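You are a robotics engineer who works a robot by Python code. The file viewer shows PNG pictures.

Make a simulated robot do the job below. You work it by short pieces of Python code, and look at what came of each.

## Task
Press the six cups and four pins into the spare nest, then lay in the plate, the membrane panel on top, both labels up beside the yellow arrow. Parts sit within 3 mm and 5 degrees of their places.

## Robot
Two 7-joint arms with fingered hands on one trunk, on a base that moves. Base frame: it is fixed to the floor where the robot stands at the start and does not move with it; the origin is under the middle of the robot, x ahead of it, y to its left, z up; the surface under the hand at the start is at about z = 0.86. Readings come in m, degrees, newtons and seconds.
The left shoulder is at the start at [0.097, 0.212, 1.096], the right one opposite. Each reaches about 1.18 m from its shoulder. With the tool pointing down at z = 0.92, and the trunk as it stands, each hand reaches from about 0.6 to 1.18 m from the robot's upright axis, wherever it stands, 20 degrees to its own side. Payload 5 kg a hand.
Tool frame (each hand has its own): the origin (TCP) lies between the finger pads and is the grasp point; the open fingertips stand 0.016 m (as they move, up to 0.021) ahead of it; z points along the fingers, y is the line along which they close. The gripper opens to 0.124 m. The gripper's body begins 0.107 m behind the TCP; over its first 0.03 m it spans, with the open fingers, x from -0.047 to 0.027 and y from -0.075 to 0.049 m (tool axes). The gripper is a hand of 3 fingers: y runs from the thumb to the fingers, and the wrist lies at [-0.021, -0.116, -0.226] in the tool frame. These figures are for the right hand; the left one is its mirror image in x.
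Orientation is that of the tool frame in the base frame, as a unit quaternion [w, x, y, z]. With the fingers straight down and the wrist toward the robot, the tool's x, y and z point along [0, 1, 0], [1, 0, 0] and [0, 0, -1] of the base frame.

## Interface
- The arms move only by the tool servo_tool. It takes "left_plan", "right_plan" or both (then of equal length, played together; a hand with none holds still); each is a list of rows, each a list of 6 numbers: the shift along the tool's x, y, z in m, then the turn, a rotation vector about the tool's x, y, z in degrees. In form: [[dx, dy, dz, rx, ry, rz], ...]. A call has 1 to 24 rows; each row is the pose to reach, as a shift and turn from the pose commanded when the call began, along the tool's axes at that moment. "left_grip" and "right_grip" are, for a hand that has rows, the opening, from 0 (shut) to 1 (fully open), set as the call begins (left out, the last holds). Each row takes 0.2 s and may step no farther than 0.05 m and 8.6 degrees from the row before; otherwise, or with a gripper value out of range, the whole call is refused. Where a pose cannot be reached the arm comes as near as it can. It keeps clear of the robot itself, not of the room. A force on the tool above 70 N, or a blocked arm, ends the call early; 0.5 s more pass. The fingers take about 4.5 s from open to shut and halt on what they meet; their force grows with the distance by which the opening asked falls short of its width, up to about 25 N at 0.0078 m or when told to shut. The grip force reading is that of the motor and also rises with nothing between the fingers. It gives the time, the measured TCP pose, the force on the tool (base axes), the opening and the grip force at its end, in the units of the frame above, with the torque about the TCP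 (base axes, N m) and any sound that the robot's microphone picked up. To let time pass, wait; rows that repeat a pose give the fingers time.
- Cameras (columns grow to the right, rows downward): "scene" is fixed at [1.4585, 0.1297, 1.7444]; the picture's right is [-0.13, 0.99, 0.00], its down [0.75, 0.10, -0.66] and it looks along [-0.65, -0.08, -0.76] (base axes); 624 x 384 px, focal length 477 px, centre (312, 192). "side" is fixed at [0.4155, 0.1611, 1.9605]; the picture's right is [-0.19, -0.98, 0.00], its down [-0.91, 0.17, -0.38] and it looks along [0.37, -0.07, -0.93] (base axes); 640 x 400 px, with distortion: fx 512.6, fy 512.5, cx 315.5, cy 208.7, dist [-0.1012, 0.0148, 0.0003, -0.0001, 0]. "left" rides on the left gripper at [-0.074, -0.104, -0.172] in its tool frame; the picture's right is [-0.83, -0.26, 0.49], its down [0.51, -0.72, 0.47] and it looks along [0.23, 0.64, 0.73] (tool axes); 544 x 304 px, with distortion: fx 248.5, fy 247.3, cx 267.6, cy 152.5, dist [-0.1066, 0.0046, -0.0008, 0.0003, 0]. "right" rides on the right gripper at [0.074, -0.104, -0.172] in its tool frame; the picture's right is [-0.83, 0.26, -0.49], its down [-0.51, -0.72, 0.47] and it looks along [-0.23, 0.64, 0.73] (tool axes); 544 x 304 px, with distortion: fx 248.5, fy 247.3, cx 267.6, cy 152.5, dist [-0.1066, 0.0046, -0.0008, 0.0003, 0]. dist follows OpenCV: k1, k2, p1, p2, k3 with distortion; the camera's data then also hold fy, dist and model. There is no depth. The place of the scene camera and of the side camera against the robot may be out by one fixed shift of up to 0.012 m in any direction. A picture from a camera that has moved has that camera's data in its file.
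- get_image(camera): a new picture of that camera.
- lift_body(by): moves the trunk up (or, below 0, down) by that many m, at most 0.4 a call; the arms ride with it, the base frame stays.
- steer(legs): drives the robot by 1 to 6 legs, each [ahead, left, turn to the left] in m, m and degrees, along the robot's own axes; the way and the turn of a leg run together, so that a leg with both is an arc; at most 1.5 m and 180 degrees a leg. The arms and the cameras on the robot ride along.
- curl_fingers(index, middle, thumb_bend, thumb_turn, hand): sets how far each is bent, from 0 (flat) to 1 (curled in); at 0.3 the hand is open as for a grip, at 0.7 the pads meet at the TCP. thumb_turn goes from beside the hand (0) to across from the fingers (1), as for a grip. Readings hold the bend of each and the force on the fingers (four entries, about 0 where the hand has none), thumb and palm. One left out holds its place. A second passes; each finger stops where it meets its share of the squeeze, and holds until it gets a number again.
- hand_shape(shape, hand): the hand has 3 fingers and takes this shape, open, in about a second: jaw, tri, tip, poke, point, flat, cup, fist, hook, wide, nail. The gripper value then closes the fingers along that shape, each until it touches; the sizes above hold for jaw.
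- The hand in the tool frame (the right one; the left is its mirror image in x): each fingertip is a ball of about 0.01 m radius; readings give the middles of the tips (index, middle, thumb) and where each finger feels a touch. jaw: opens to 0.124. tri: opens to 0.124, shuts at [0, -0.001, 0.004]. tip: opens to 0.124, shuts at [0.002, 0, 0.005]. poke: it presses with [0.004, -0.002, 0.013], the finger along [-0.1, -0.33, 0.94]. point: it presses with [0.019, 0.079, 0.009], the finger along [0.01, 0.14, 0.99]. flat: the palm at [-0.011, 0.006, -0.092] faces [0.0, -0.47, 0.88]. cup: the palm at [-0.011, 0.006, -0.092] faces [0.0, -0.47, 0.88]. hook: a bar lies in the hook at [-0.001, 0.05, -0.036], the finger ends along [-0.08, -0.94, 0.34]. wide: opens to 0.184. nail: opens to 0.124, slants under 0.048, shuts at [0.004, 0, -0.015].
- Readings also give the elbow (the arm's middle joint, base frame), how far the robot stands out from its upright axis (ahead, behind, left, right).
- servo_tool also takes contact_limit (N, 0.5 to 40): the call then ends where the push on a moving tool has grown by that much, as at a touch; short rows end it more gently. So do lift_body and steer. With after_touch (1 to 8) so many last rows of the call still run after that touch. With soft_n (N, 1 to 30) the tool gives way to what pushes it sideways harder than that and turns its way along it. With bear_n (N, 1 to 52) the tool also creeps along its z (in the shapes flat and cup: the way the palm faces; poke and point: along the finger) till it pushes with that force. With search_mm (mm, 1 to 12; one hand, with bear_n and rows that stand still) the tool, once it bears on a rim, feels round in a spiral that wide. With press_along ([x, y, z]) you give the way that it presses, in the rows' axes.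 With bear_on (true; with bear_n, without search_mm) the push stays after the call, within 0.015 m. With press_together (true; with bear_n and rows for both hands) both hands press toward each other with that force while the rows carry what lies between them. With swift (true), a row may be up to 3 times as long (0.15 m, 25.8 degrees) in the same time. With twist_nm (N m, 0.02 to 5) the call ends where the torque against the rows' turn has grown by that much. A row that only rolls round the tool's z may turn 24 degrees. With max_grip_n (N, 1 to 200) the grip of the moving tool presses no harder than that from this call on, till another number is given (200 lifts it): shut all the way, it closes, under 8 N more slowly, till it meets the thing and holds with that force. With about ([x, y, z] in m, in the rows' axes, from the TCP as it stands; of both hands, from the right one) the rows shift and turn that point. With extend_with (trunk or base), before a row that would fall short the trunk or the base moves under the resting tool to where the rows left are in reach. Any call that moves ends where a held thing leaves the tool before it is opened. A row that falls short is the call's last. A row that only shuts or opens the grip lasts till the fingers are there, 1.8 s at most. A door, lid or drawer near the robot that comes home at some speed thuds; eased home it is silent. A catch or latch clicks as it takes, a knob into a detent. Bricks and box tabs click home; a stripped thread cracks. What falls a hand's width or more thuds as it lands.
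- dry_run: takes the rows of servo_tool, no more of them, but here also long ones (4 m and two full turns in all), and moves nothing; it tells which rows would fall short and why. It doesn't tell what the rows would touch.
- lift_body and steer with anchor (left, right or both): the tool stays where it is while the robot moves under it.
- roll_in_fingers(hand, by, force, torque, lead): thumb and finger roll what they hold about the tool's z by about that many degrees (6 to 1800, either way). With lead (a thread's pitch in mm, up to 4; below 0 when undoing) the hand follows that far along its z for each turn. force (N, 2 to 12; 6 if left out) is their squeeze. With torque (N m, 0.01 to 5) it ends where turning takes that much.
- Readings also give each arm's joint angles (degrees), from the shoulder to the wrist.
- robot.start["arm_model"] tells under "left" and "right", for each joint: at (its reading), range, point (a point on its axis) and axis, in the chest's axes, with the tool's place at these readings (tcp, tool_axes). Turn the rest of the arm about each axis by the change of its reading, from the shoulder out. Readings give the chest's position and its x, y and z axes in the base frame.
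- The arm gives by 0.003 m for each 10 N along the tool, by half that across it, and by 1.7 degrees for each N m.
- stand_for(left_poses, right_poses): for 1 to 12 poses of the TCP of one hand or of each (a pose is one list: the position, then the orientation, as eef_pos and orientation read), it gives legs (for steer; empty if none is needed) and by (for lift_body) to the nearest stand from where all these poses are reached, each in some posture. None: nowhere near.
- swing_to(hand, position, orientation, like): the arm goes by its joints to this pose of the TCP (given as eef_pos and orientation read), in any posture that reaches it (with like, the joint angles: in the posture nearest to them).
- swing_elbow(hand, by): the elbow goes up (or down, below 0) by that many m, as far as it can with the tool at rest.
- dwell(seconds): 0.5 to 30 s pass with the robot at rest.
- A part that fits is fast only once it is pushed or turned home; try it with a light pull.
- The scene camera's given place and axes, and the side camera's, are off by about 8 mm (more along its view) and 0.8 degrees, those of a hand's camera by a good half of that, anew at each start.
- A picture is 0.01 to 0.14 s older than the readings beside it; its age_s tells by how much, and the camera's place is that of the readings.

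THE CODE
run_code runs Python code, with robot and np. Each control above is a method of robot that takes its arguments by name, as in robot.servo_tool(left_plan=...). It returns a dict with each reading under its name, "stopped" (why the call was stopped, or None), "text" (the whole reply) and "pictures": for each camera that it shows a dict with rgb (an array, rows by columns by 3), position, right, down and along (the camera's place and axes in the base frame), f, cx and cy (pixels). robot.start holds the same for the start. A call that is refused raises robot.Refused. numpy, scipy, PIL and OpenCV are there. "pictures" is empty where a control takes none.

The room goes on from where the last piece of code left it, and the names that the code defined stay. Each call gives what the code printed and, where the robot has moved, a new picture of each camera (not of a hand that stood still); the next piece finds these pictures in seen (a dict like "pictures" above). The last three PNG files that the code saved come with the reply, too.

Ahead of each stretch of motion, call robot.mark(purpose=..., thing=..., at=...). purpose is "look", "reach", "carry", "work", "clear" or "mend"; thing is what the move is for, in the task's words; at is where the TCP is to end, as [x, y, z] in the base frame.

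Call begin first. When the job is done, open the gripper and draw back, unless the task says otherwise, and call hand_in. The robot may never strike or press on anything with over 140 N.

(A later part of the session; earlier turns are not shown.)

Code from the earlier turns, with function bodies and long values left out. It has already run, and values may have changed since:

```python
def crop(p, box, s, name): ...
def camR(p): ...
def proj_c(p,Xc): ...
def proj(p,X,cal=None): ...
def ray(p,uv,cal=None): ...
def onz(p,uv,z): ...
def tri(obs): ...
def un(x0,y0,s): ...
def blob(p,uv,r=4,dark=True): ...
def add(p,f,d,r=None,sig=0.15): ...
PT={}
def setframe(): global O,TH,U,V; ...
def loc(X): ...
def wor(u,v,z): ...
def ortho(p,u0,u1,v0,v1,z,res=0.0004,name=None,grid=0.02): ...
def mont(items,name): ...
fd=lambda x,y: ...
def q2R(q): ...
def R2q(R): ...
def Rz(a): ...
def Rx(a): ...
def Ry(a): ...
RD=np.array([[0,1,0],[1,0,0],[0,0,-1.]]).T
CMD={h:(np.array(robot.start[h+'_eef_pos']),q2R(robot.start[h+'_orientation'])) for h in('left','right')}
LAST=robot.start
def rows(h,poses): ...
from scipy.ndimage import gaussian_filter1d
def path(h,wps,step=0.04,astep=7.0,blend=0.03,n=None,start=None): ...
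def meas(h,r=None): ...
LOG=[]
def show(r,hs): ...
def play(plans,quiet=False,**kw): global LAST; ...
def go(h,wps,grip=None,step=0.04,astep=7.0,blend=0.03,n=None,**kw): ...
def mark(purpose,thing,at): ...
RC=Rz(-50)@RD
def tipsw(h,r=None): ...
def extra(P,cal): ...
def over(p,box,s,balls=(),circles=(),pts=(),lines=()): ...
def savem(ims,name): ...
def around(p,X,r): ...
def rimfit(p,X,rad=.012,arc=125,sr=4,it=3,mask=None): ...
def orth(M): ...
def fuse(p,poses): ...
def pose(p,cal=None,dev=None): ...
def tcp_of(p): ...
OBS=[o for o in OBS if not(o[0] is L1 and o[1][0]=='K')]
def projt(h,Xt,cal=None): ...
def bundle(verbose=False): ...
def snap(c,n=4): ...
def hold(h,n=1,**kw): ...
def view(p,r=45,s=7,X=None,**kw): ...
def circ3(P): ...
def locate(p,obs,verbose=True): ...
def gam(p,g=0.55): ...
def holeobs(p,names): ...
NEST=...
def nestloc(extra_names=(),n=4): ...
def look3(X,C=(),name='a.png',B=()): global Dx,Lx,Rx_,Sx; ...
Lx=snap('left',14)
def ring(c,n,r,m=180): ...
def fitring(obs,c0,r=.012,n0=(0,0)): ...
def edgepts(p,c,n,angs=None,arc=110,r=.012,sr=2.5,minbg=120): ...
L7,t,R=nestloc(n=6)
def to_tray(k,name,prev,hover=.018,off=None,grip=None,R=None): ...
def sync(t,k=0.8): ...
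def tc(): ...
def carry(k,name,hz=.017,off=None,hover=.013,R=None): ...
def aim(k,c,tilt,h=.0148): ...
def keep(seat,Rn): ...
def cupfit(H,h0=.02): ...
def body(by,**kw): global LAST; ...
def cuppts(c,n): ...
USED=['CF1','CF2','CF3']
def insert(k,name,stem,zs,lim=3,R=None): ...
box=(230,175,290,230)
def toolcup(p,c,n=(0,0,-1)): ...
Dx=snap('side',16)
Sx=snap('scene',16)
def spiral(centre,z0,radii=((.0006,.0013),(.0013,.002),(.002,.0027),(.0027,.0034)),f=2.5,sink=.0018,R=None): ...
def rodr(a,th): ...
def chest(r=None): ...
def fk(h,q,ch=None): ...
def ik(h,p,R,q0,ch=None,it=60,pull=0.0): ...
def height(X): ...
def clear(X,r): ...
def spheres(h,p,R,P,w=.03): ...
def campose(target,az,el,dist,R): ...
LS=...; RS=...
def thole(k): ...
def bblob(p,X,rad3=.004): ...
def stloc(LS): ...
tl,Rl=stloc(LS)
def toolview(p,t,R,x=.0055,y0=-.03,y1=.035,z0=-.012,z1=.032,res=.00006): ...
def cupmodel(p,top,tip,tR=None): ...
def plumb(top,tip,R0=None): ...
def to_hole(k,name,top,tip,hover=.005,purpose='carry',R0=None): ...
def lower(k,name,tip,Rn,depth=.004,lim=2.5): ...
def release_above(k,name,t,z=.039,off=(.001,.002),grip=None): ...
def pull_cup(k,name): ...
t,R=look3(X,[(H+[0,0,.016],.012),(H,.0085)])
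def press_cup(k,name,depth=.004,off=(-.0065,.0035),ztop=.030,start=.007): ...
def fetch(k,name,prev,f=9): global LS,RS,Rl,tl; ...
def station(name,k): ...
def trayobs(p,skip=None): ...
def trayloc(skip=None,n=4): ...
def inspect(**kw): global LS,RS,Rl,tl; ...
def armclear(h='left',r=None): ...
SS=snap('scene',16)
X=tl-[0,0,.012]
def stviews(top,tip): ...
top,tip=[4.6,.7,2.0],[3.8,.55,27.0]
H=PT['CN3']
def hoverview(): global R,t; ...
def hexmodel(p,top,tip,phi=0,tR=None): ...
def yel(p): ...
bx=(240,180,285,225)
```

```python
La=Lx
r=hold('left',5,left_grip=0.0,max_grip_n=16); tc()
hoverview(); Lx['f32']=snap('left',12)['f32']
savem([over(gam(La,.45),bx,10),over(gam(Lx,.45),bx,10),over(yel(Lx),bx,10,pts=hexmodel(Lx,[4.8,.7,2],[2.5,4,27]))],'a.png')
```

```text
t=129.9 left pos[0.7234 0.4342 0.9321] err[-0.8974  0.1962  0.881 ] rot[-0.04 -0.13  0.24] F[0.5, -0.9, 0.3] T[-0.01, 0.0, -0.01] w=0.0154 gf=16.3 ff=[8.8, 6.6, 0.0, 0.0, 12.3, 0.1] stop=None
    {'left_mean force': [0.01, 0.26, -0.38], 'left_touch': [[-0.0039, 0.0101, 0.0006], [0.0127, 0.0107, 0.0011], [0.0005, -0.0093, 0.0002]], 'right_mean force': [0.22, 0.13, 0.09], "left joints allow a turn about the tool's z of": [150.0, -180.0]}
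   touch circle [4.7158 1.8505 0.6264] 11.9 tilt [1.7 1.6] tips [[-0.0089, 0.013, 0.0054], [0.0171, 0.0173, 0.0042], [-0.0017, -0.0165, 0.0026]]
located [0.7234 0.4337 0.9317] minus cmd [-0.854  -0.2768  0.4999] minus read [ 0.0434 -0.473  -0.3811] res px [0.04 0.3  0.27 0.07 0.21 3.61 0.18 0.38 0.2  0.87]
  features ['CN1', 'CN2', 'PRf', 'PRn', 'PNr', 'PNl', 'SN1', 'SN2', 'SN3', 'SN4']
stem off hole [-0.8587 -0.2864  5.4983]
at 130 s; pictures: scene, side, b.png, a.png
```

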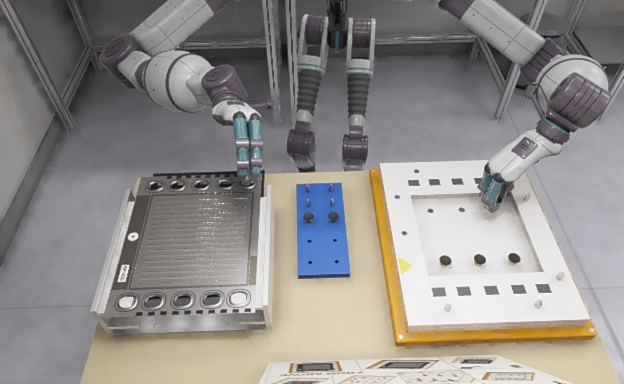

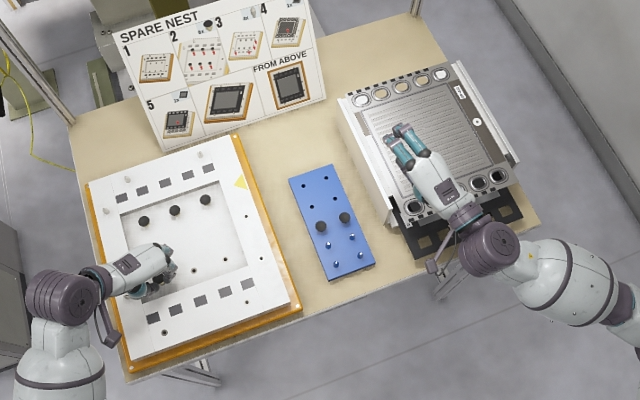

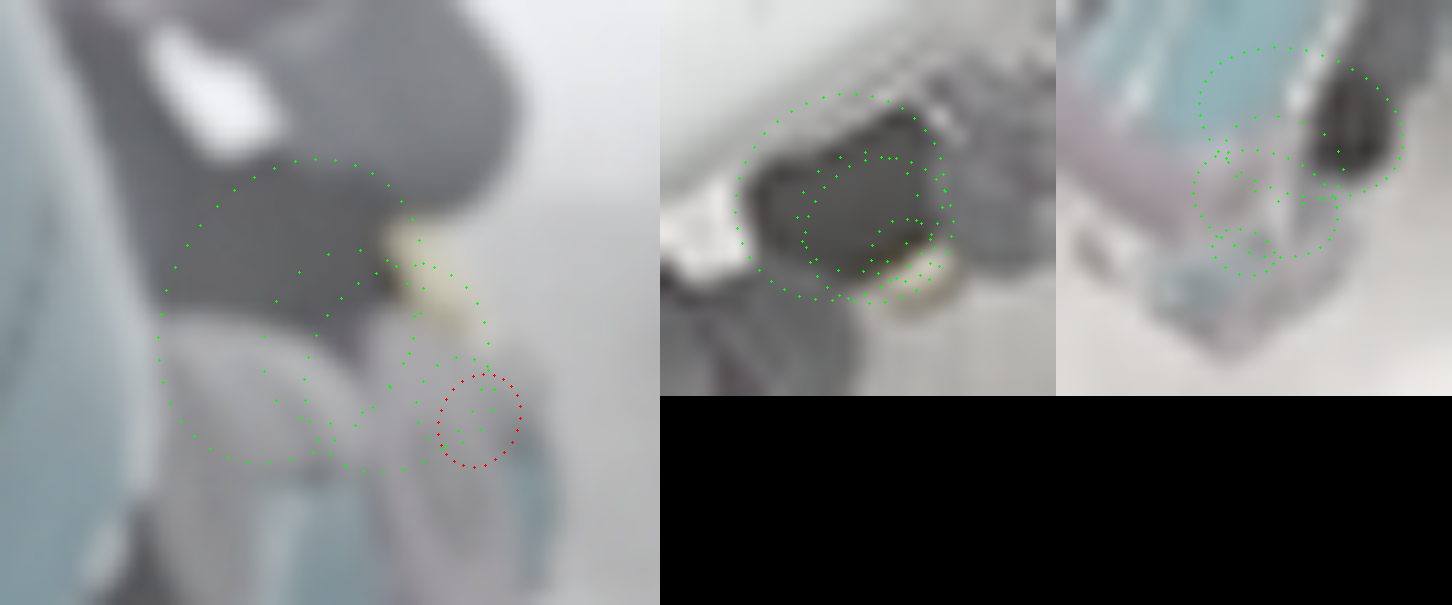

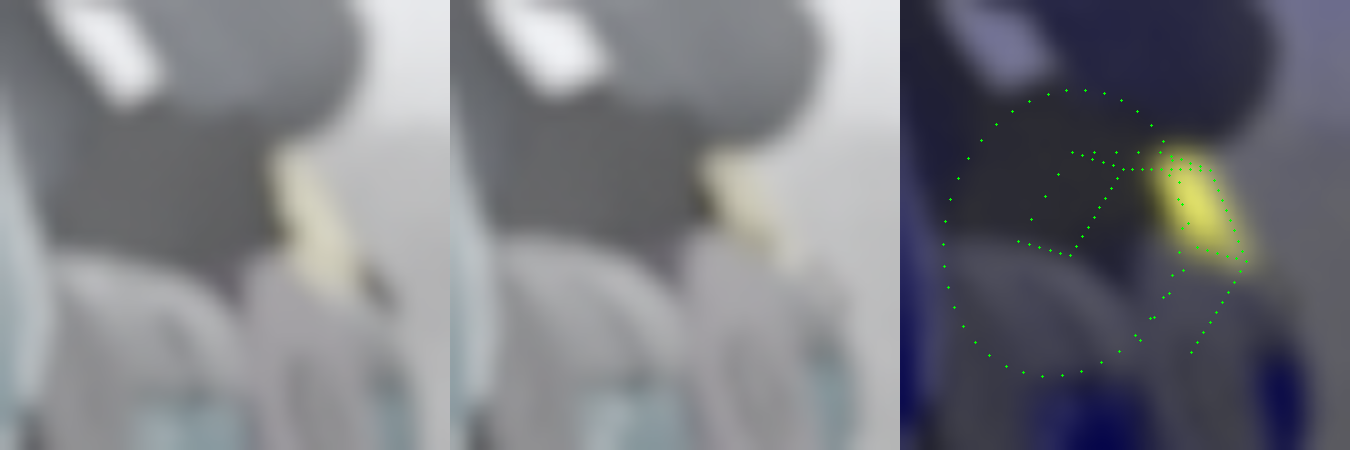

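```python
def viewsearch(T,azs,dists,el=16):
    pl_,Rl_=meas('left'); CL,rL=spheres('left',pl_,Rl_,fk('left',LAST['left_joint angles'])[2],.015); cands=[]
    for az in azs:
     for dist in dists:
      for yaw in range(10,70,10):
        for pit in (50,60):
          for rol in (0,10,25):
            R=Rz(yaw)@Rx(-rol)@Ry(-pit)@RD
            p,uv,cs=campose(T,az,el,dist,R)
            if cs<.7 or not(50<uv[0]<200 and 45<uv[1]<250): continue
            q,e,P=ik('right',p,R,LAST['right_joint angles'],it=30)
            if e>1e-3: continue
            C_,r_=spheres('right',p,R,P,.04); c1_=clear(C_,r_).min(); c2_=(np.linalg.norm(C_[:,None]-CL,axis=2)-r_[:,None]-rL).min()
            cands.append((min(c1_,c2_),(az,dist,yaw,pit,rol),round(c1_,3),round(c2_,3),uv.round(),p,q.round(),P[3],R))
    cands.sort(key=lambda c:-min(c[0],.04)+.1*np.linalg.norm(c[5]-CMD['right'][0]))
    for c_ in cands[:8]: print(*c_[1:8])
    return cands
cands=viewsearch(H,(230,240),(.31,))
```

```text
(240, 0.31, 40, 60, 25) 0.044 0.082 [ 67. 129.] [0.7753 0.2575 1.0198] [ 93.  19. -72. 108. -16. -39.  49.] [ 0.4934 -0.3373  0.9428]
(230, 0.31, 30, 60, 25) 0.054 0.083 [ 67. 129.] [0.7435 0.2521 1.0198] [ 90.  16. -73. 114. -22. -55.  47.] [ 0.4873 -0.3108  0.9192]
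(240, 0.31, 40, 60, 10) 0.036 0.094 [ 62. 162.] [0.7797 0.2523 1.0017] [ 86.  19. -67. 107. -18. -36.  59.] [ 0.469  -0.3323  0.8999]
(230, 0.31, 40, 60, 25) 0.054 0.046 [ 99. 168.] [0.7327 0.2873 1.0198] [ 92.  16. -73. 111. -18. -44.  48.] [ 0.4942 -0.3125  0.9318]
(230, 0.31, 30, 60, 10) 0.036 0.095 [ 62. 162.] [0.7469 0.2462 1.0017] [ 83.  16. -68. 113. -25. -52.  58.] [ 0.4579 -0.3089  0.8752]
(230, 0.31, 40, 60, 10) 0.036 0.056 [104. 192.] [0.7371 0.2821 1.0017] [ 85.  16. -68. 110. -20. -42.  58.] [ 0.4672 -0.3095  0.888 ]
(240, 0.31, 50, 60, 25) 0.035 0.045 [ 99. 168.] [0.7586 0.2903 1.0198] [ 95.  19. -74. 106. -13. -28.  50.] [ 0.5018 -0.3353  0.9583]
(240, 0.31, 40, 50, 25) 0.028 0.091 [93. 91.] [0.783  0.2447 0.9881] [ 97.  19. -75. 108.  -6. -47.  45.] [ 0.5053 -0.3381  0.9673]
at 130 s; pictures: none, as the robot has not moved
```

```python
def pathcheck(h,pl,w=.04,q=None,ch=None):
    q=np.array(LAST[h+'_joint angles'] if q is None else q); out=[]
    for p,R in pl:
        q,e,P=ik(h,p,R,q,ch); C_,r_=spheres(h,p,R,P,w); c=clear(C_,r_); out.append((e,c[:7].min(),c[7:].min()))
    out=np.array(out); print(h,'ik err',out[:,0].max().round(4),'hand clear',out[:,1].min().round(3),'arm clear',out[:,2].min().round(3),q.round(),P[3]); return q
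PV,RV=cands[1][5],cands[1][8]
pr=path('right',[(PV,RV)],step=.04); pathcheck('right',pr)
mark('look','fourth cup',PV)
r=play({'right':pr}); print(armclear('right'))
RV1=snap('right',10); Lb=Lx; hoverview()
ob=holeobs(RV1,['CN1','CN2','SN1','SN2','PRf','PRn']); print([(k,uv-proj(RV1,PT[k])[0]) for k,uv in ob])
savem([toolview(gam(RV1,.6),t,R,x=.004,z1=.042,res=.00007),over(gam(Lx,.45),bx,10)],'a.png')
savem([over(RV1,(0,40,200,304),5,circles=[(PT[k],.0065) for k in NEST])],'b.png')
```

```text
right ik err 0.0001 hand clear 0.054 arm clear 0.069 [ 90.  16. -73. 114. -22. -55.  47.] [ 0.4874 -0.3107  0.9193]
t=132.8 right pos[0.7414 0.2518 1.0214] err[-2.0881 -0.2657  1.6349] rot[ 0.03 -0.14  0.1 ] F[0.1, 0.2, 0.3] T[-0.05, 0.03, 0.02] w=0.041 gf=0.0 ff=[0.0, 0.0, 0.1, 0.0, 0.1, 0.1] stop=None
    {'left_touch': [[-0.0036, 0.009, -0.0001], [0.0125, 0.011, 0.0008], [0.0031, -0.0096, -0.0015]], "right joints allow a turn about the tool's z of": [140.0, -100.0]}
[0.092 0.13  0.127 0.099 0.09  0.122 0.095 0.4   0.268]
located [0.7235 0.4336 0.9316] minus cmd [-0.8174 -0.4052  0.4297] minus read [ 0.18   -0.5013 -0.5512] res px [0.1  0.28 0.29 0.07 0.22 3.57 0.28 0.9 ]
  features ['CN1', 'CN2', 'PRf', 'PRn', 'PNr', 'PNl', 'SN3', 'SN4']
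stem off hole [-0.8261 -0.421   5.427 ]
[('SN2', array([-1.9046,  1.8391])), ('PRf', array([-1.3551,  0.751 ]))]
at 133 s; pictures: scene, right, side, a.png, b.png
```

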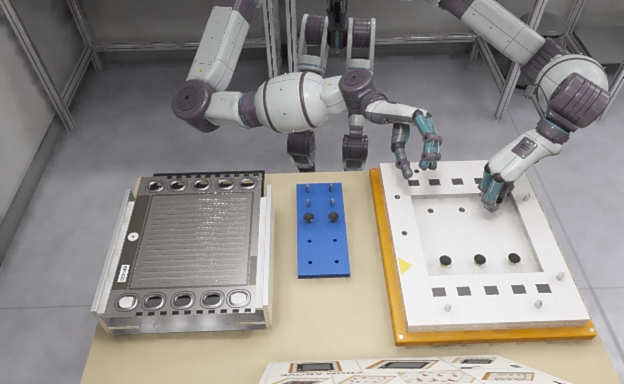

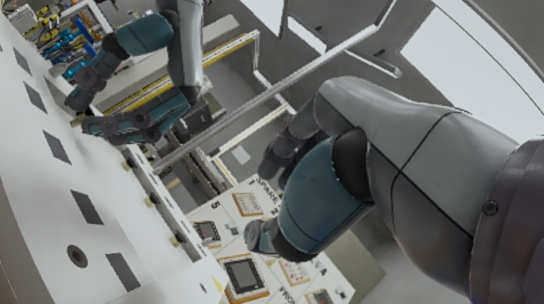

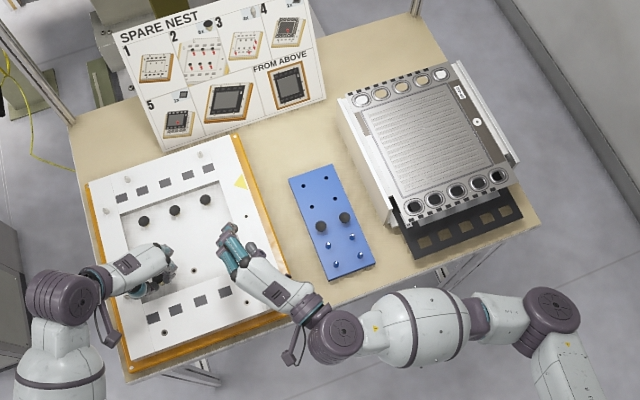

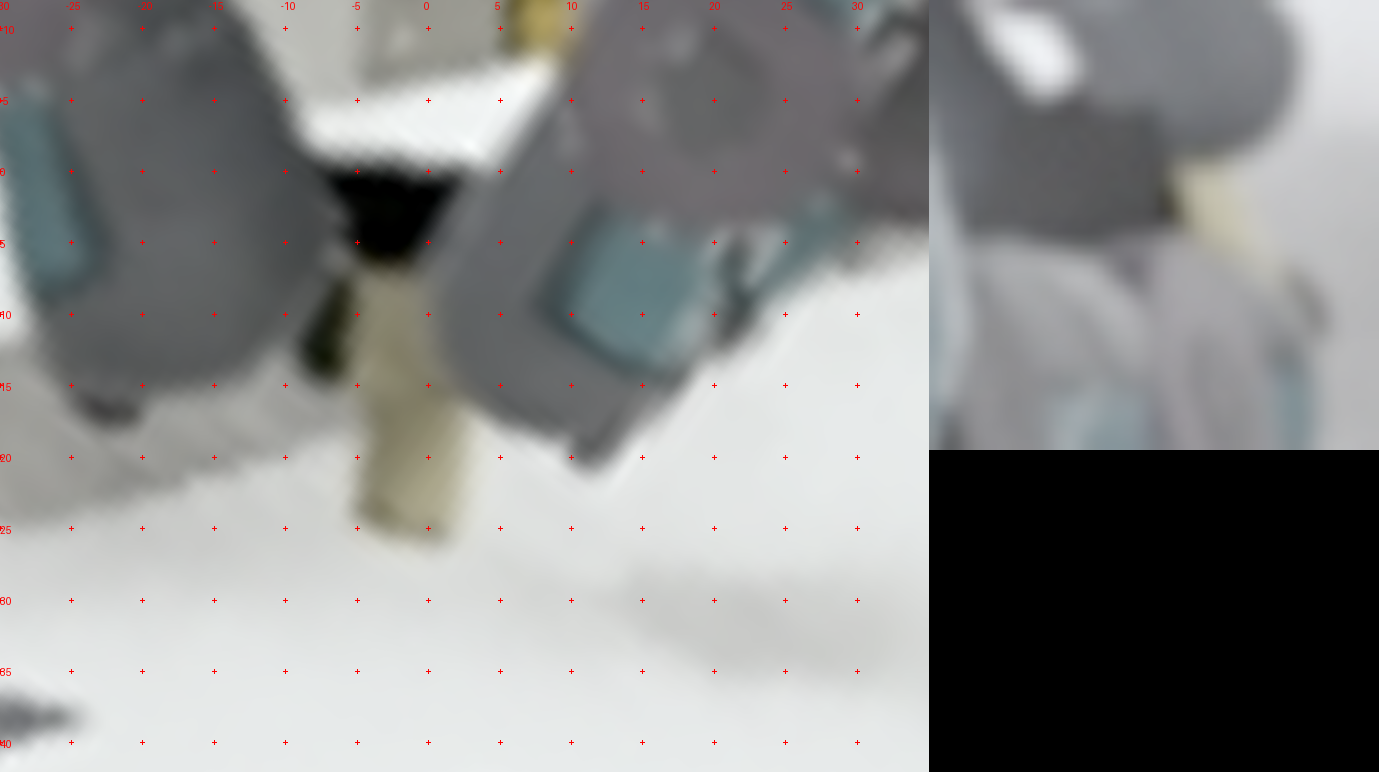

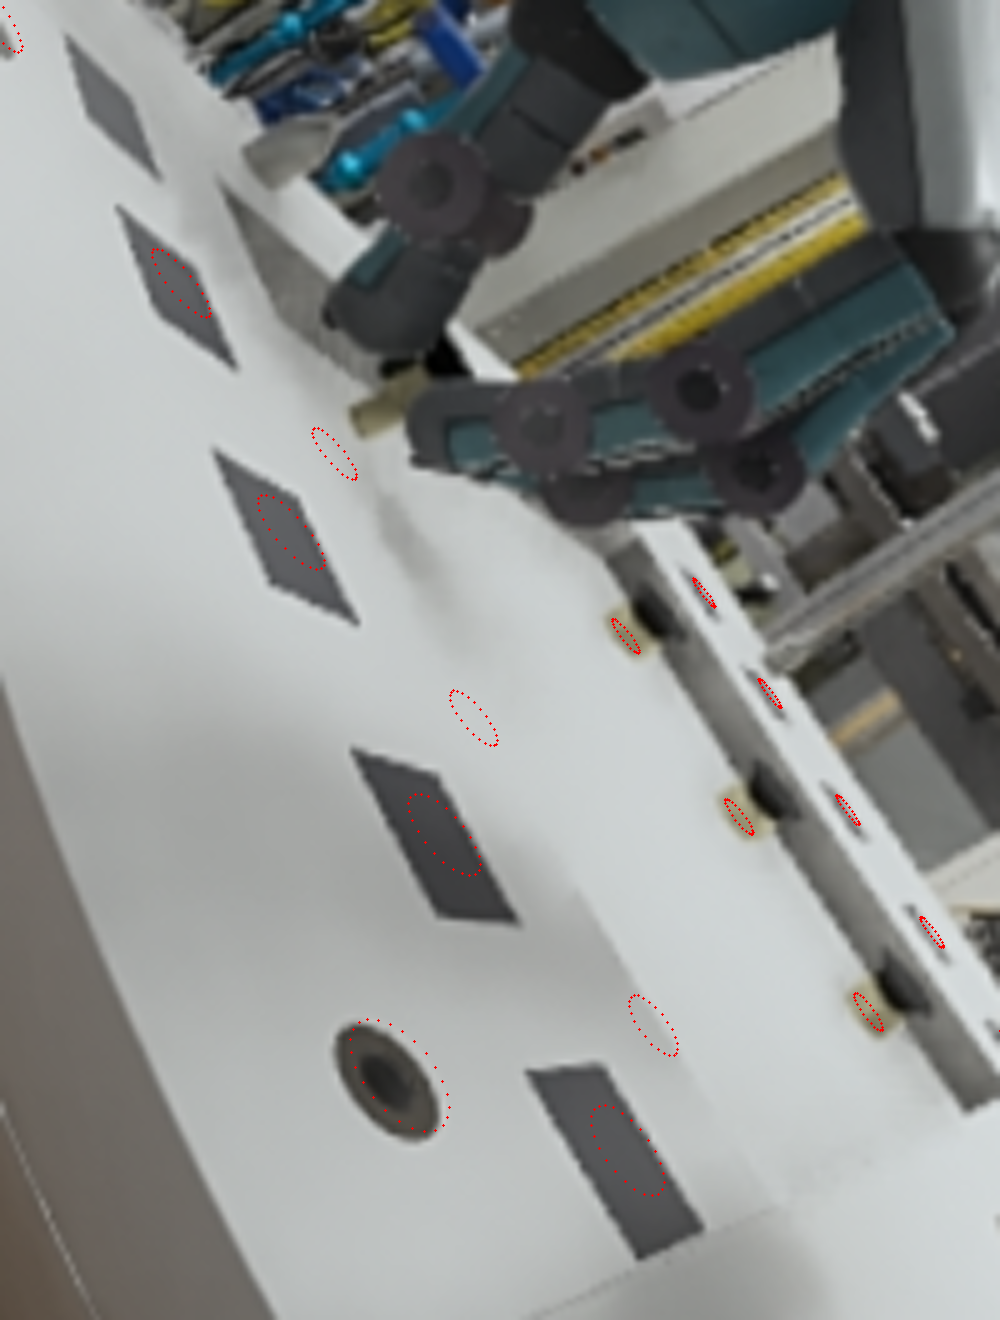

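```python
f=un(0,40,5)
def xsect(a,b,c,d):
    a,b,c,d=[np.r_[x,1.] for x in(a,b,c,d)]; x=np.cross(np.cross(a,b),np.cross(c,d)); return tuple(x[:2]/x[2])
add(RV1,f,dict(SN4=xsect((115,203),(238,372),(195,268),(157,310)),SN3=xsect((213,448),(361,627),(297,497),(272,582)),SN2=xsect((351,746),(522,927),(439,775),(437,916)),SN1=xsect((526,1071),(705,1229),(603,1063),(639,1261)),SN5=xsect((64,35),(162,183),(124,88),(98,125)),PNr=(388,1081)),None,.3)
for k,uv in holeobs(Lx,[k for k in NEST if k not in USED]): OBS.append((Lx,k,uv,.3 if k[0]!='S' else .5))
print([(o[1],o[2]) for o in OBS if o[0] is Lx and o[1]=='PNl'])
PT['CF1c']=PT['CF1']
bundle()
print([(o[1],np.round(proj(o[0],PT[o[1]])[0]-o[2],2)) for o in OBS if o[0] is RV1 or o[0] is Lx]); print(loc(PT['PNl']),loc(PT['PNr']),RV1['dev'])
H=PT['CN3']; t,R=tcp_of(Lx); print('camera in tool',R.T@(pose(RV1)[0]-t),'hole',R.T@(H-t))
savem([toolview(gam(RV1,.6),t,R,x=.004,z1=.042,res=.00007)],'a.png')
savem([over(Lx,(380,225,420,262),12,circles=[(PT['PNl'],.0065),(PT['PNl'],.003)])],'b.png')
```

```text
[('PNl', array([397.9756, 243.1991]))]
rms 0.4222044625642629
scene [ 0.0082 -0.      0.0124] [-0.0517 -0.7984 -0.166 ]
side [-0.0027  0.0077  0.0185] [-0.3859 -0.1746  0.3406]
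left [0.0016 0.0037 0.0075] [-0.2279  0.2875 -0.1121]
right [ 0.0051  0.001  -0.0053] [-0.4432 -0.322   0.3843]
KL1 [0.8981 0.1037 0.8915] [ 0.0002  0.     -0.0002] [ 0.0396 -0.2902  0.8915]
KR3 [0.7997 0.0302 0.8915] [ 0.0002  0.     -0.0002] [-0.07   -0.3458  0.8915]
Tfl [0.923  0.1345 0.8742] [ 0.0003  0.0001 -0.0003] [ 0.0693 -0.2641  0.8742]
CF1 [0.891  0.3228 0.8991] [ 0.0004  0.0002 -0.0002] [ 0.0701 -0.0731  0.8991]
CN3 [0.7288 0.4368 0.8991] [ 0.0004  0.0003 -0.0002] [-0.0702  0.0669  0.8991]
SF3 [0.9486 0.407  0.9148] [ 0.0005  0.0002 -0.0002] [ 0.1413 -0.      0.9148]
SN3 [0.6702 0.3587 0.9148] [ 0.0003  0.0003 -0.0002] [-0.1413  0.      0.9148]
HN3 [ 0.7894 -0.2085  0.9533] [ 0.     -0.     -0.0001] [-0.121  -0.5792  0.9533]
Mnl [ 0.6748 -0.0964  0.8955] [ 0.0001  0.     -0.0002] [-0.2147 -0.4491  0.8955]
[('SN4', array([ 0.  , -0.06])), ('SN3', array([-0.01,  0.09])), ('SN2', array([-0.06,  0.04])), ('SN1', array([0.01, 0.09])), ('SN5', array([-0.06, -0.06])), ('PNr', array([ 0.09, -0.11])), ('CN1', array([ 0.03, -0.05])), ('CN2', array([0.03, 0.11])), ('PRf', array([-0.04,  0.11])), ('PRn', array([ 0.13, -0.06])), ('PNr', array([-0.03,  0.  ])), ('PNl', array([ 0.01, -0.  ])), ('SN3', array([-0.1 ,  0.04])), ('SN4', array([-0.09, -0.31]))]
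[-0.1777  0.0872  0.9148] [-0.1774 -0.0881  0.9148] [ 0.0001 -0.0001 -0.      0.0004 -0.0007 -0.    ]
camera in tool [-0.294   0.0541 -0.0651] hole [0.0051 0.001  0.0326]
at 133 s; pictures: a.png, b.png
```

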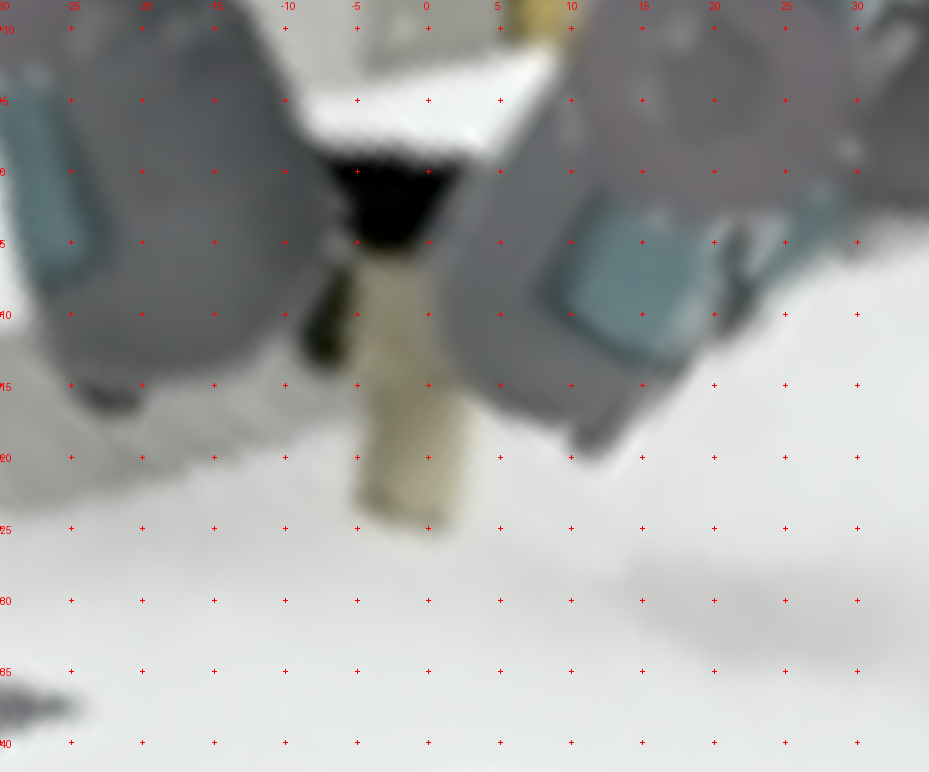

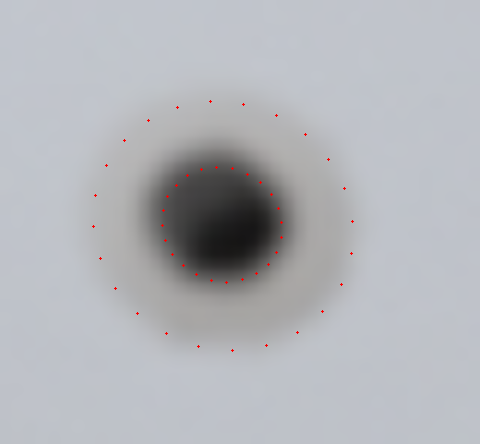

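```python
def onray(p,t,R,yz,x0,x):
    c=R.T@(pose(p)[0]-t)*1000; a=np.r_[x0,yz]; return c+(a-c)*(x-c[0])/(x0-c[0])
Lx['f32']=snap('left',16)['f32']; Dx=snap('side',16); Sx=snap('scene',16); X=H+[0,0,.02]
opts=[(onray(RV1,t,R,[1.7,-.7],4,a),onray(RV1,t,R,[-1.8,24.2],4,b_)) for a,b_ in((6,3),(6,1),(6,-1))]; print(opts)
savem([over(yel(Lx),bx,10,pts=hexmodel(Lx,a,b_,phi=10)) for a,b_ in opts],'a.png')
a,b_=opts[1]
savem([over(gam(Lx,.4),box,8,pts=hexmodel(Lx,a,b_,phi=10)),view(gam(Dx),11,18,X=X,pts=cupmodel(Dx,a,b_,(t,R))),view(gam(Sx),11,18,X=X,pts=cupmodel(Sx,a,b_,(t,R)))],'b.png')
```

```text
[(array([ 6.    ,  1.3482, -0.268 ]), array([ 3.    , -1.6124, 23.9004])), (array([ 6.    ,  1.3482, -0.268 ]), array([ 1.    , -1.2371, 23.3012])), (array([ 6.    ,  1.3482, -0.268 ]), array([-1.    , -0.8618, 22.7021]))]
at 133 s; pictures: a.png, b.png
```

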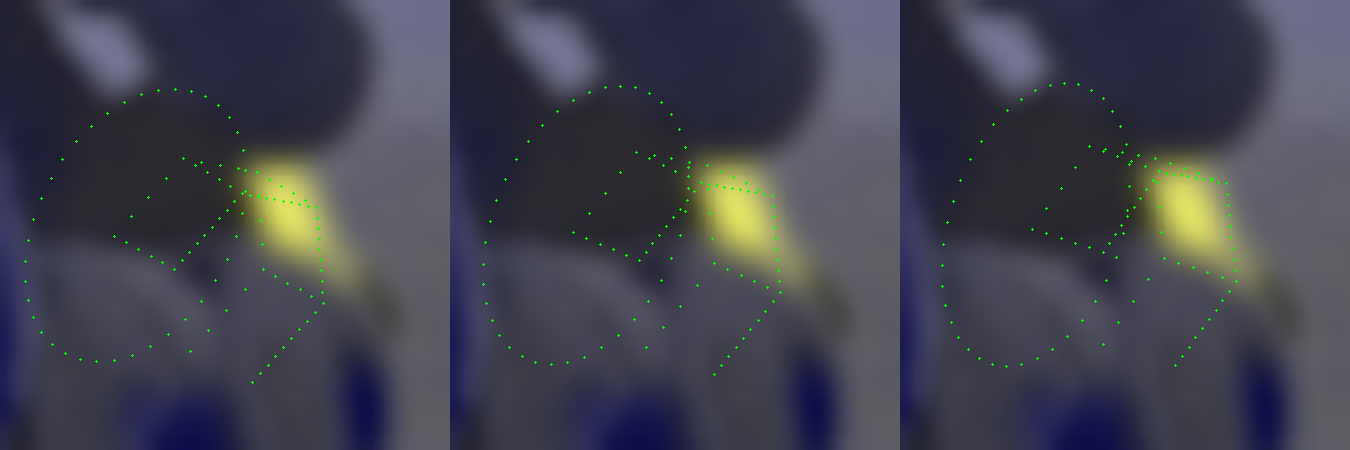

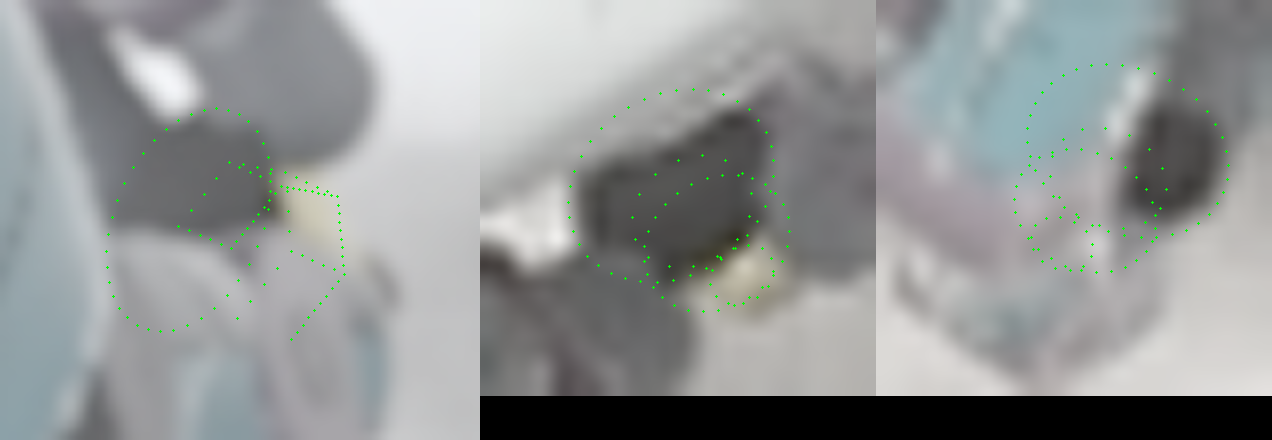

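```python
top,tip=[5.7,1.4,-.9],[1.2,-1.3,23.4]
sync(t,1); Rn=plumb(top,tip); b=H-Rn@(np.array(tip)/1000)
mark('carry','fourth cup',b)
r=play({'left':path('left',[(b+[0,0,.003],Rn)],n=5)})
def direct(x=.001):
    global RV2
    hoverview(); RV2=snap('right',10); Lx['f32']=snap('left',12)['f32']
    for k in('position','right','down','along','dev'): RV2[k]=RV1[k]
    def stem(p):
        a=t+R@(np.array(top)/1000); b=t+R@(np.array(tip)/1000); return [ring(b,(a-b)/np.linalg.norm(a-b),.0036,20)]
    savem([over(yel(Lx),bx,12,pts=hexmodel(Lx,top,tip,phi=10)+stem(Lx)),view(gam(RV2),20,16,X=H+[0,0,.014],pts=cupmodel(RV2,top,tip,(t,R)),circles=[(H,.004)])],'a.png')
direct()
```

```text
t=134.0 left pos[0.7224 0.4341 0.9254] err[-1.4056 -0.1163  0.4749] rot[0.08 0.06 0.38] F[0.1, -0.1, 0.1] T[0.0, -0.02, -0.02] w=0.0141 gf=15.9 ff=[8.5, 8.0, 0.0, 0.0, 11.9, 0.0] stop=None
    {'left_touch': [[-0.0042, 0.0082, -0.0004], [0.0131, 0.011, 0.0007], [0.0021, -0.0095, -0.0013]], "left joints allow a turn about the tool's z of": [160.0, -110.0]}
located [0.7227 0.4337 0.925 ] minus cmd [-1.091  -0.4835  0.0902] minus read [ 0.3146 -0.3673 -0.3847] res px [0.09 0.15 0.21 0.12 0.34 0.5  4.38]
  features ['CN1', 'CN2', 'PRf', 'PNr', 'PNl', 'SN3', 'SN4']
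stem off hole [-1.1495 -0.4665  3.0794]
at 134 s; pictures: scene, left, side, b.png, a.png
```

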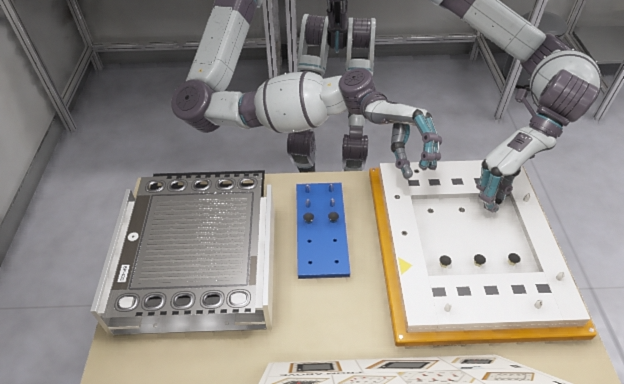

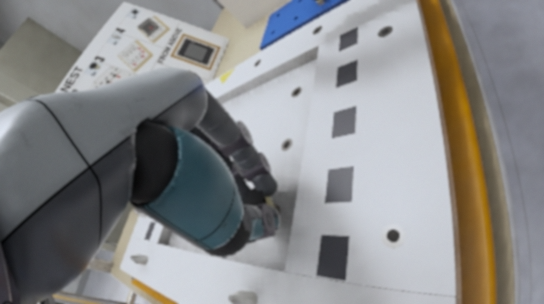

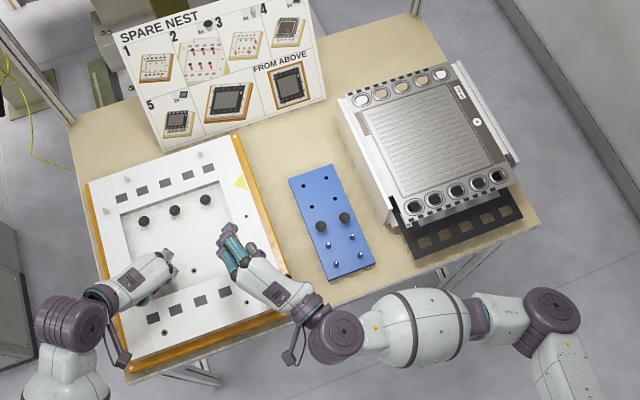

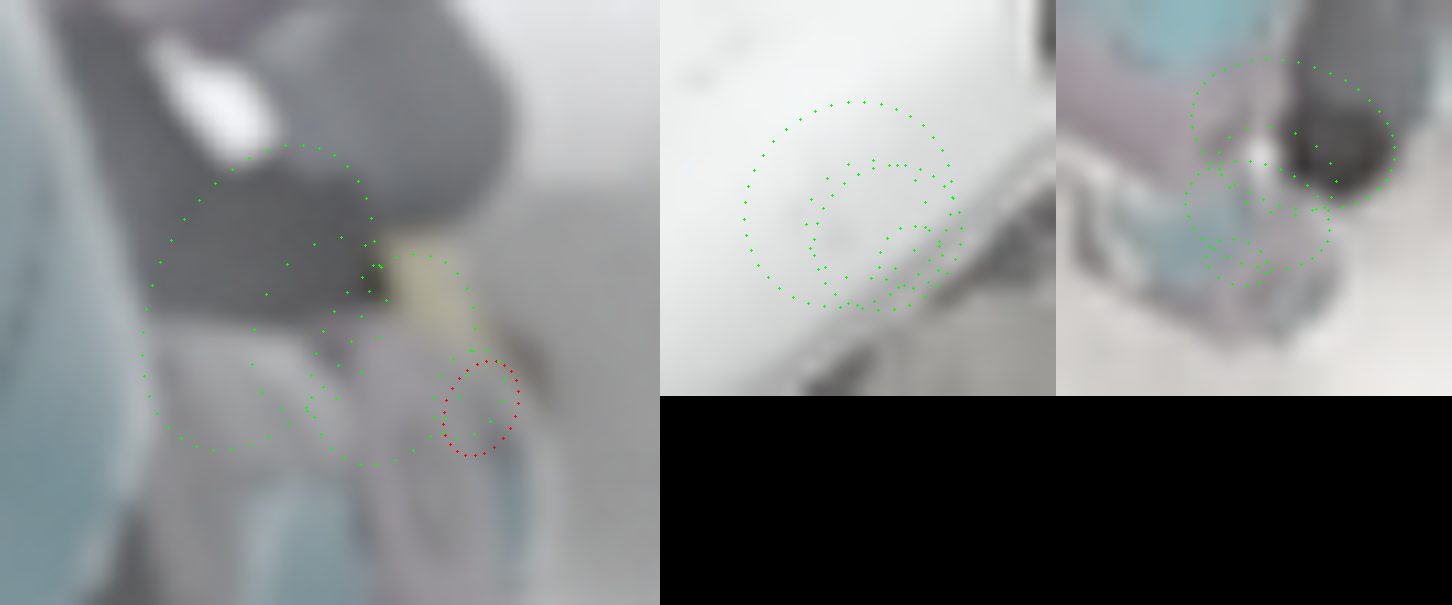

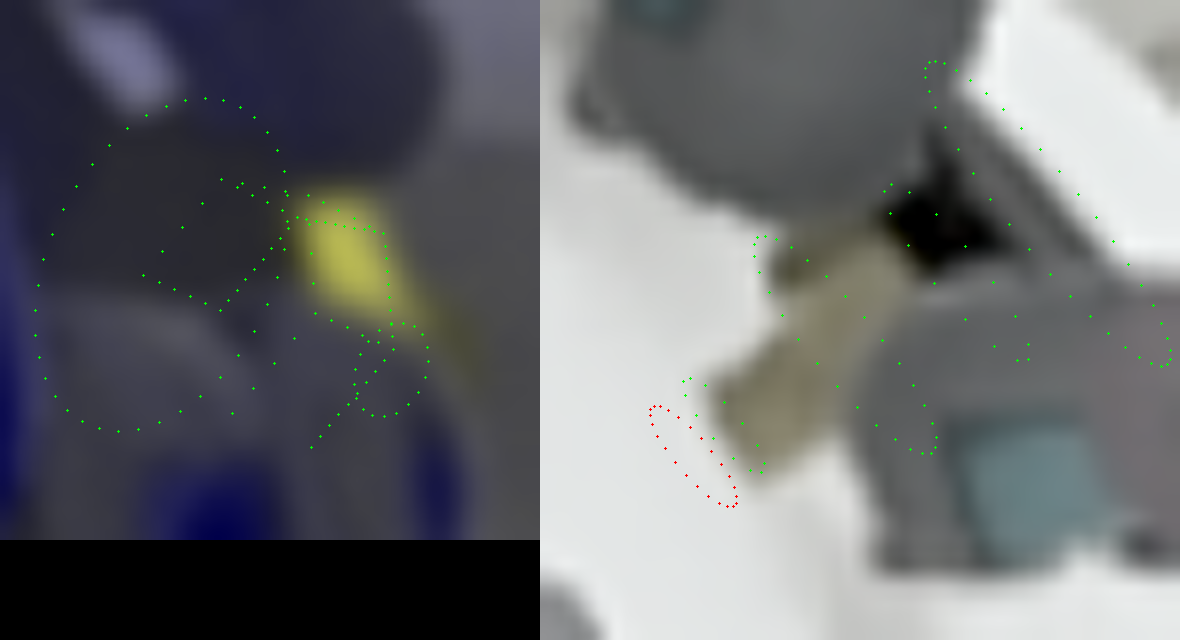

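```python
top,tip=[5.7,2.2,-.9],[1.2,-.45,23.4]
sync(t,1)
r,t,e,b=lower('CN3','fourth cup',tip,Rn,depth=.006,lim=3)
direct()
```

```text
t=136.8 left pos[0.7233 0.4344 0.9186] err[ 0.031  -0.4689  2.7672] rot[0.08 0.07 0.34] F[0.4, 0.8, 0.6] T[0.0, 0.0, 0.02] w=0.0136 gf=15.9 ff=[8.2, 9.3, 0.0, 0.1, 13.8, 0.0] stop=stopped in row 10 (left hand): the force on the tool changed by as much as was asked; the commanded pose now lies on the row's line, as far along as the tool got
    {'left_touch': [[-0.0046, 0.0094, 0.0005], [0.0124, 0.011, 0.0009], [0.0022, -0.0101, -0.002]], "left joints allow a turn about the tool's z of": [160.0, -110.0], 'stopped in row 10 (left hand)': "the force on the tool changed by as much as was asked; the commanded pose now lies on the row's line, as far along as the tool got"}
located [0.7233 0.4347 0.9177] minus cmd [-0.0154  0.2797 -0.876 ] minus read [-0.0154  0.2797 -0.876 ] res px [0.06 0.05 0.1  0.15 0.46 0.43 4.92]
  features ['CN1', 'CN2', 'PRf', 'PNr', 'PNl', 'SN3', 'SN4']
stem off hole [-0.0213 -0.1436 -4.1139]
located [0.7234 0.4346 0.9176] minus cmd [ 0.0842 -0.219  -0.1581] minus read [ 0.0532  0.2499 -1.0341] res px [0.07 0.09 0.1  0.14 0.4  0.44 4.97]
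  features ['CN1', 'CN2', 'PRf', 'PNr', 'PNl', 'SN3', 'SN4']
stem off hole [ 0.0529 -0.1973 -4.2726]
at 137 s; pictures: scene, left, side, b.png, a.png
```

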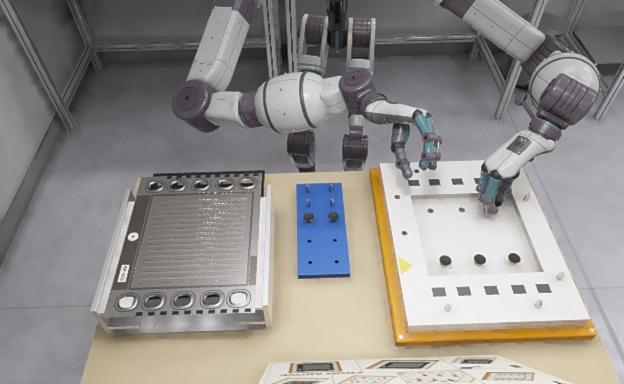

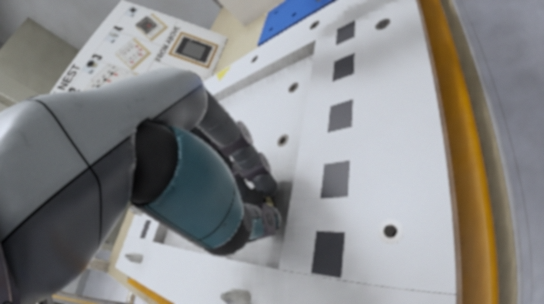

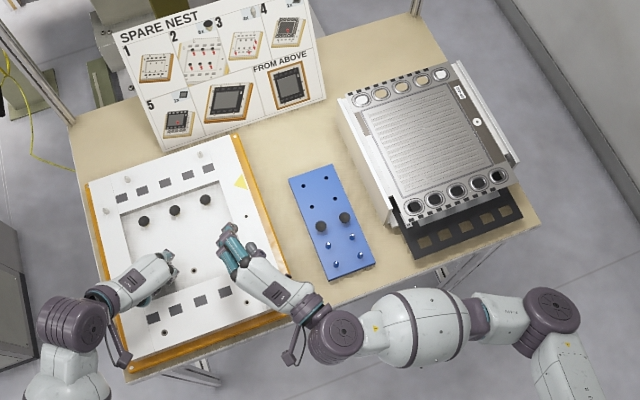

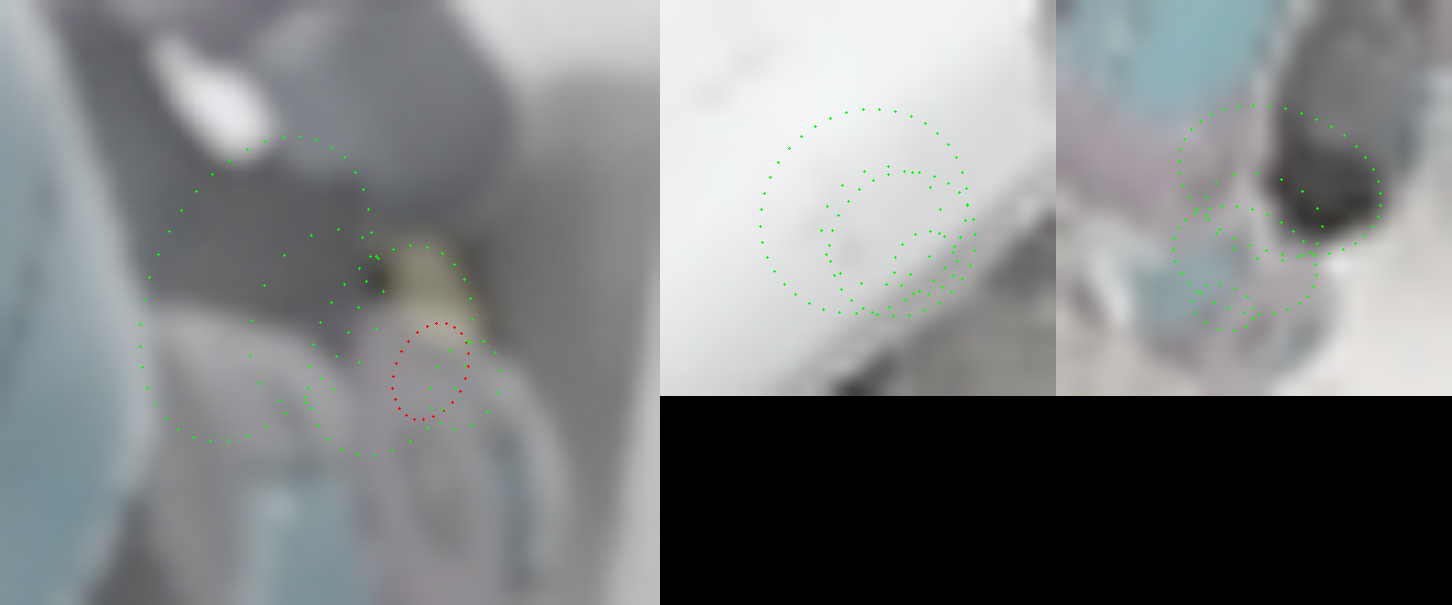

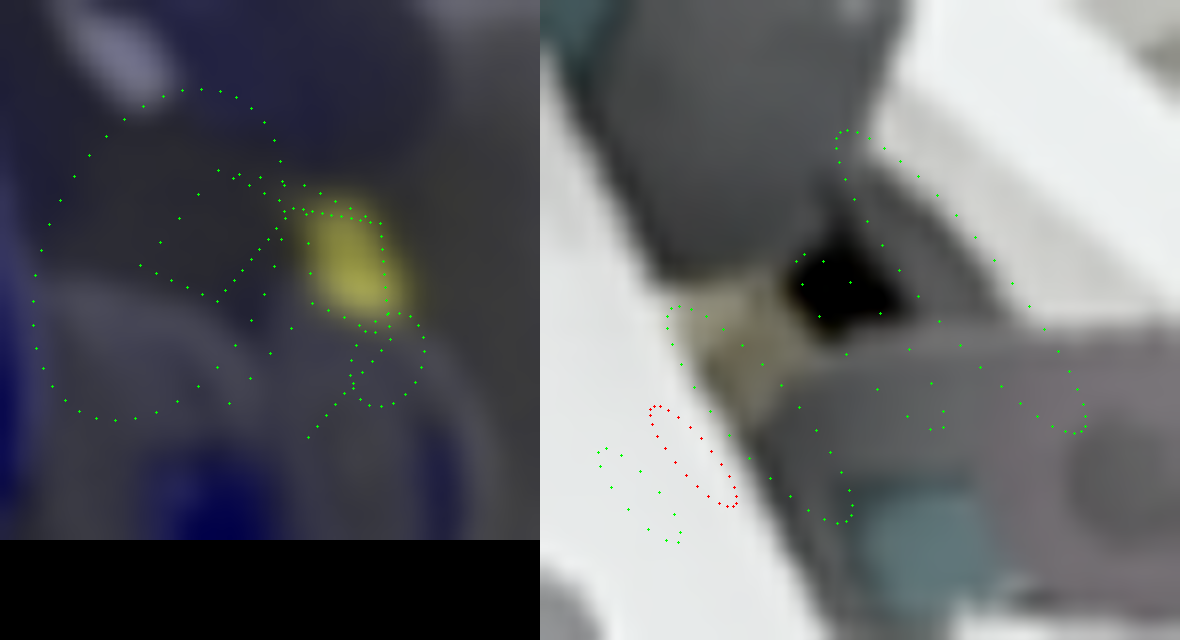

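```python
NEST.remove('SN4')
def finish_cup(k,name,t):
    H=PT[k]
    release_above(k,name,t)
    t,R=look3(H+[0,0,.012],[(H+[0,0,.016],.012),(H,.0085)])
    c2,n2=cupfit(H,.018); d=c2-H
    if np.hypot(*d[:2])>.0065 or not .014<d[2]<.022: return
    sync(t,.6); dt=RC.T@d
    r=press_cup(k,name,start=max(.005,d[2]-.012),off=np.array([-.008,.0045])+.4*dt[:2])
    if 'snap' in str(r.get('heard')): pull_cup(k,name)
finish_cup('CN3','fourth cup',t)
```

```text
t=139.2 left pos[0.7273 0.4366 0.9388] err[ 0.5921 -1.0473  0.6716] rot[-0.11 -0.04  0.13] F[0.5, -0.3, 0.3] T[0.01, -0.02, -0.02] w=0.0285 gf=0.0 ff=[0.0, 0.0, 0.1, 0.0, 0.0, 0.0] stop=None
    {"left joints allow a turn about the tool's z of": [150.0, -190.0]}
located [0.7278 0.4368 0.9375] minus cmd [ 1.0811 -0.8222 -0.6543] minus read [ 0.489   0.2251 -1.3259] res px [0.18 0.16 0.12 0.18 0.09 0.08 2.79 0.22]
  features ['CN1', 'CN2', 'PRf', 'PRn', 'PNr', 'PNl', 'SN1', 'SN3']
cup top [ 0.0247  0.0312 16.9766] [-0.0248 -0.0031  0.9997] 1.4 [23, 24, 0] 0.0985445034887263
t=142.1 left pos[0.7329 0.4452 0.9309] err[ 0.9145 -0.135   5.7716] rot[-0.18 -0.19  0.24] F[2.7, -1.8, 11.0] T[-0.2, 0.02, 0.04] w=0.0002 gf=2.9 ff=[13.1, 0.0, 0.1, 0.0, 0.1, 0.1] stop=None
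    {'left_touch': [[-0.0122, 0.0072, 0.0146], None, None], "left joints allow a turn about the tool's z of": [140.0, -190.0], 'heard': 'snap'}
located [0.7326 0.4452 0.9301] minus cmd [ 0.6583 -0.1675  4.9228] minus read [-0.2562 -0.0325 -0.8488] res px [0.2  0.12 0.42 0.17 2.45 0.25]
  features ['CN1', 'CN2', 'PNr', 'PNl', 'SN1', 'SN3']
   TCP over floor 30.922792812810627
t=144.4 left pos[0.7254 0.4365 0.9173] err[-0.2258  0.6745 -0.3284] rot[0.   0.   0.24] F[-0.7, 0.2, -0.1] T[-0.01, -0.04, 0.02] w=0.0261 gf=0.1 ff=[0.1, 0.0, 0.1, 0.0, 0.0, 0.1] stop=None
    {"left joints allow a turn about the tool's z of": [150.0, -190.0]}
t=145.6 left pos[0.7253 0.4364 0.9169] err[-0.3258  0.5745 -0.7284] rot[0.   0.   0.13] F[1.1, -1.2, 0.3] T[-0.01, 0.01, -0.02] w=0.0178 gf=7.2 ff=[3.0, 1.9, 0.0, 0.0, 4.1, 0.0] stop=None
    {'left_mean force': [-0.08, -0.48, 0.1], 'left_touch': [[-0.0038, 0.0118, 0.0026], [0.0109, 0.0113, 0.0028], [0.0014, -0.011, 0.0026]], 'right_mean force': [0.15, 0.07, 0.11], "left joints allow a turn about the tool's z of": [150.0, -190.0]}
t=146.4 left pos[0.7254 0.4367 0.9178] err[-0.2258  0.8745 -2.4284] rot[0.   0.   0.13] F[-1.0, -1.5, -3.2] T[0.03, 0.06, 0.0] w=0.0178 gf=8.7 ff=[4.1, 1.9, 0.0, 0.1, 4.8, 0.0] stop=None
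    {'left_touch': [[-0.0038, 0.0119, 0.0039], [0.011, 0.0104, 0.0042], [0.0006, -0.011, 0.0039]], "left joints allow a turn about the tool's z of": [150.0, -190.0]}
at 146 s; pictures: scene, left, side, a.png
```

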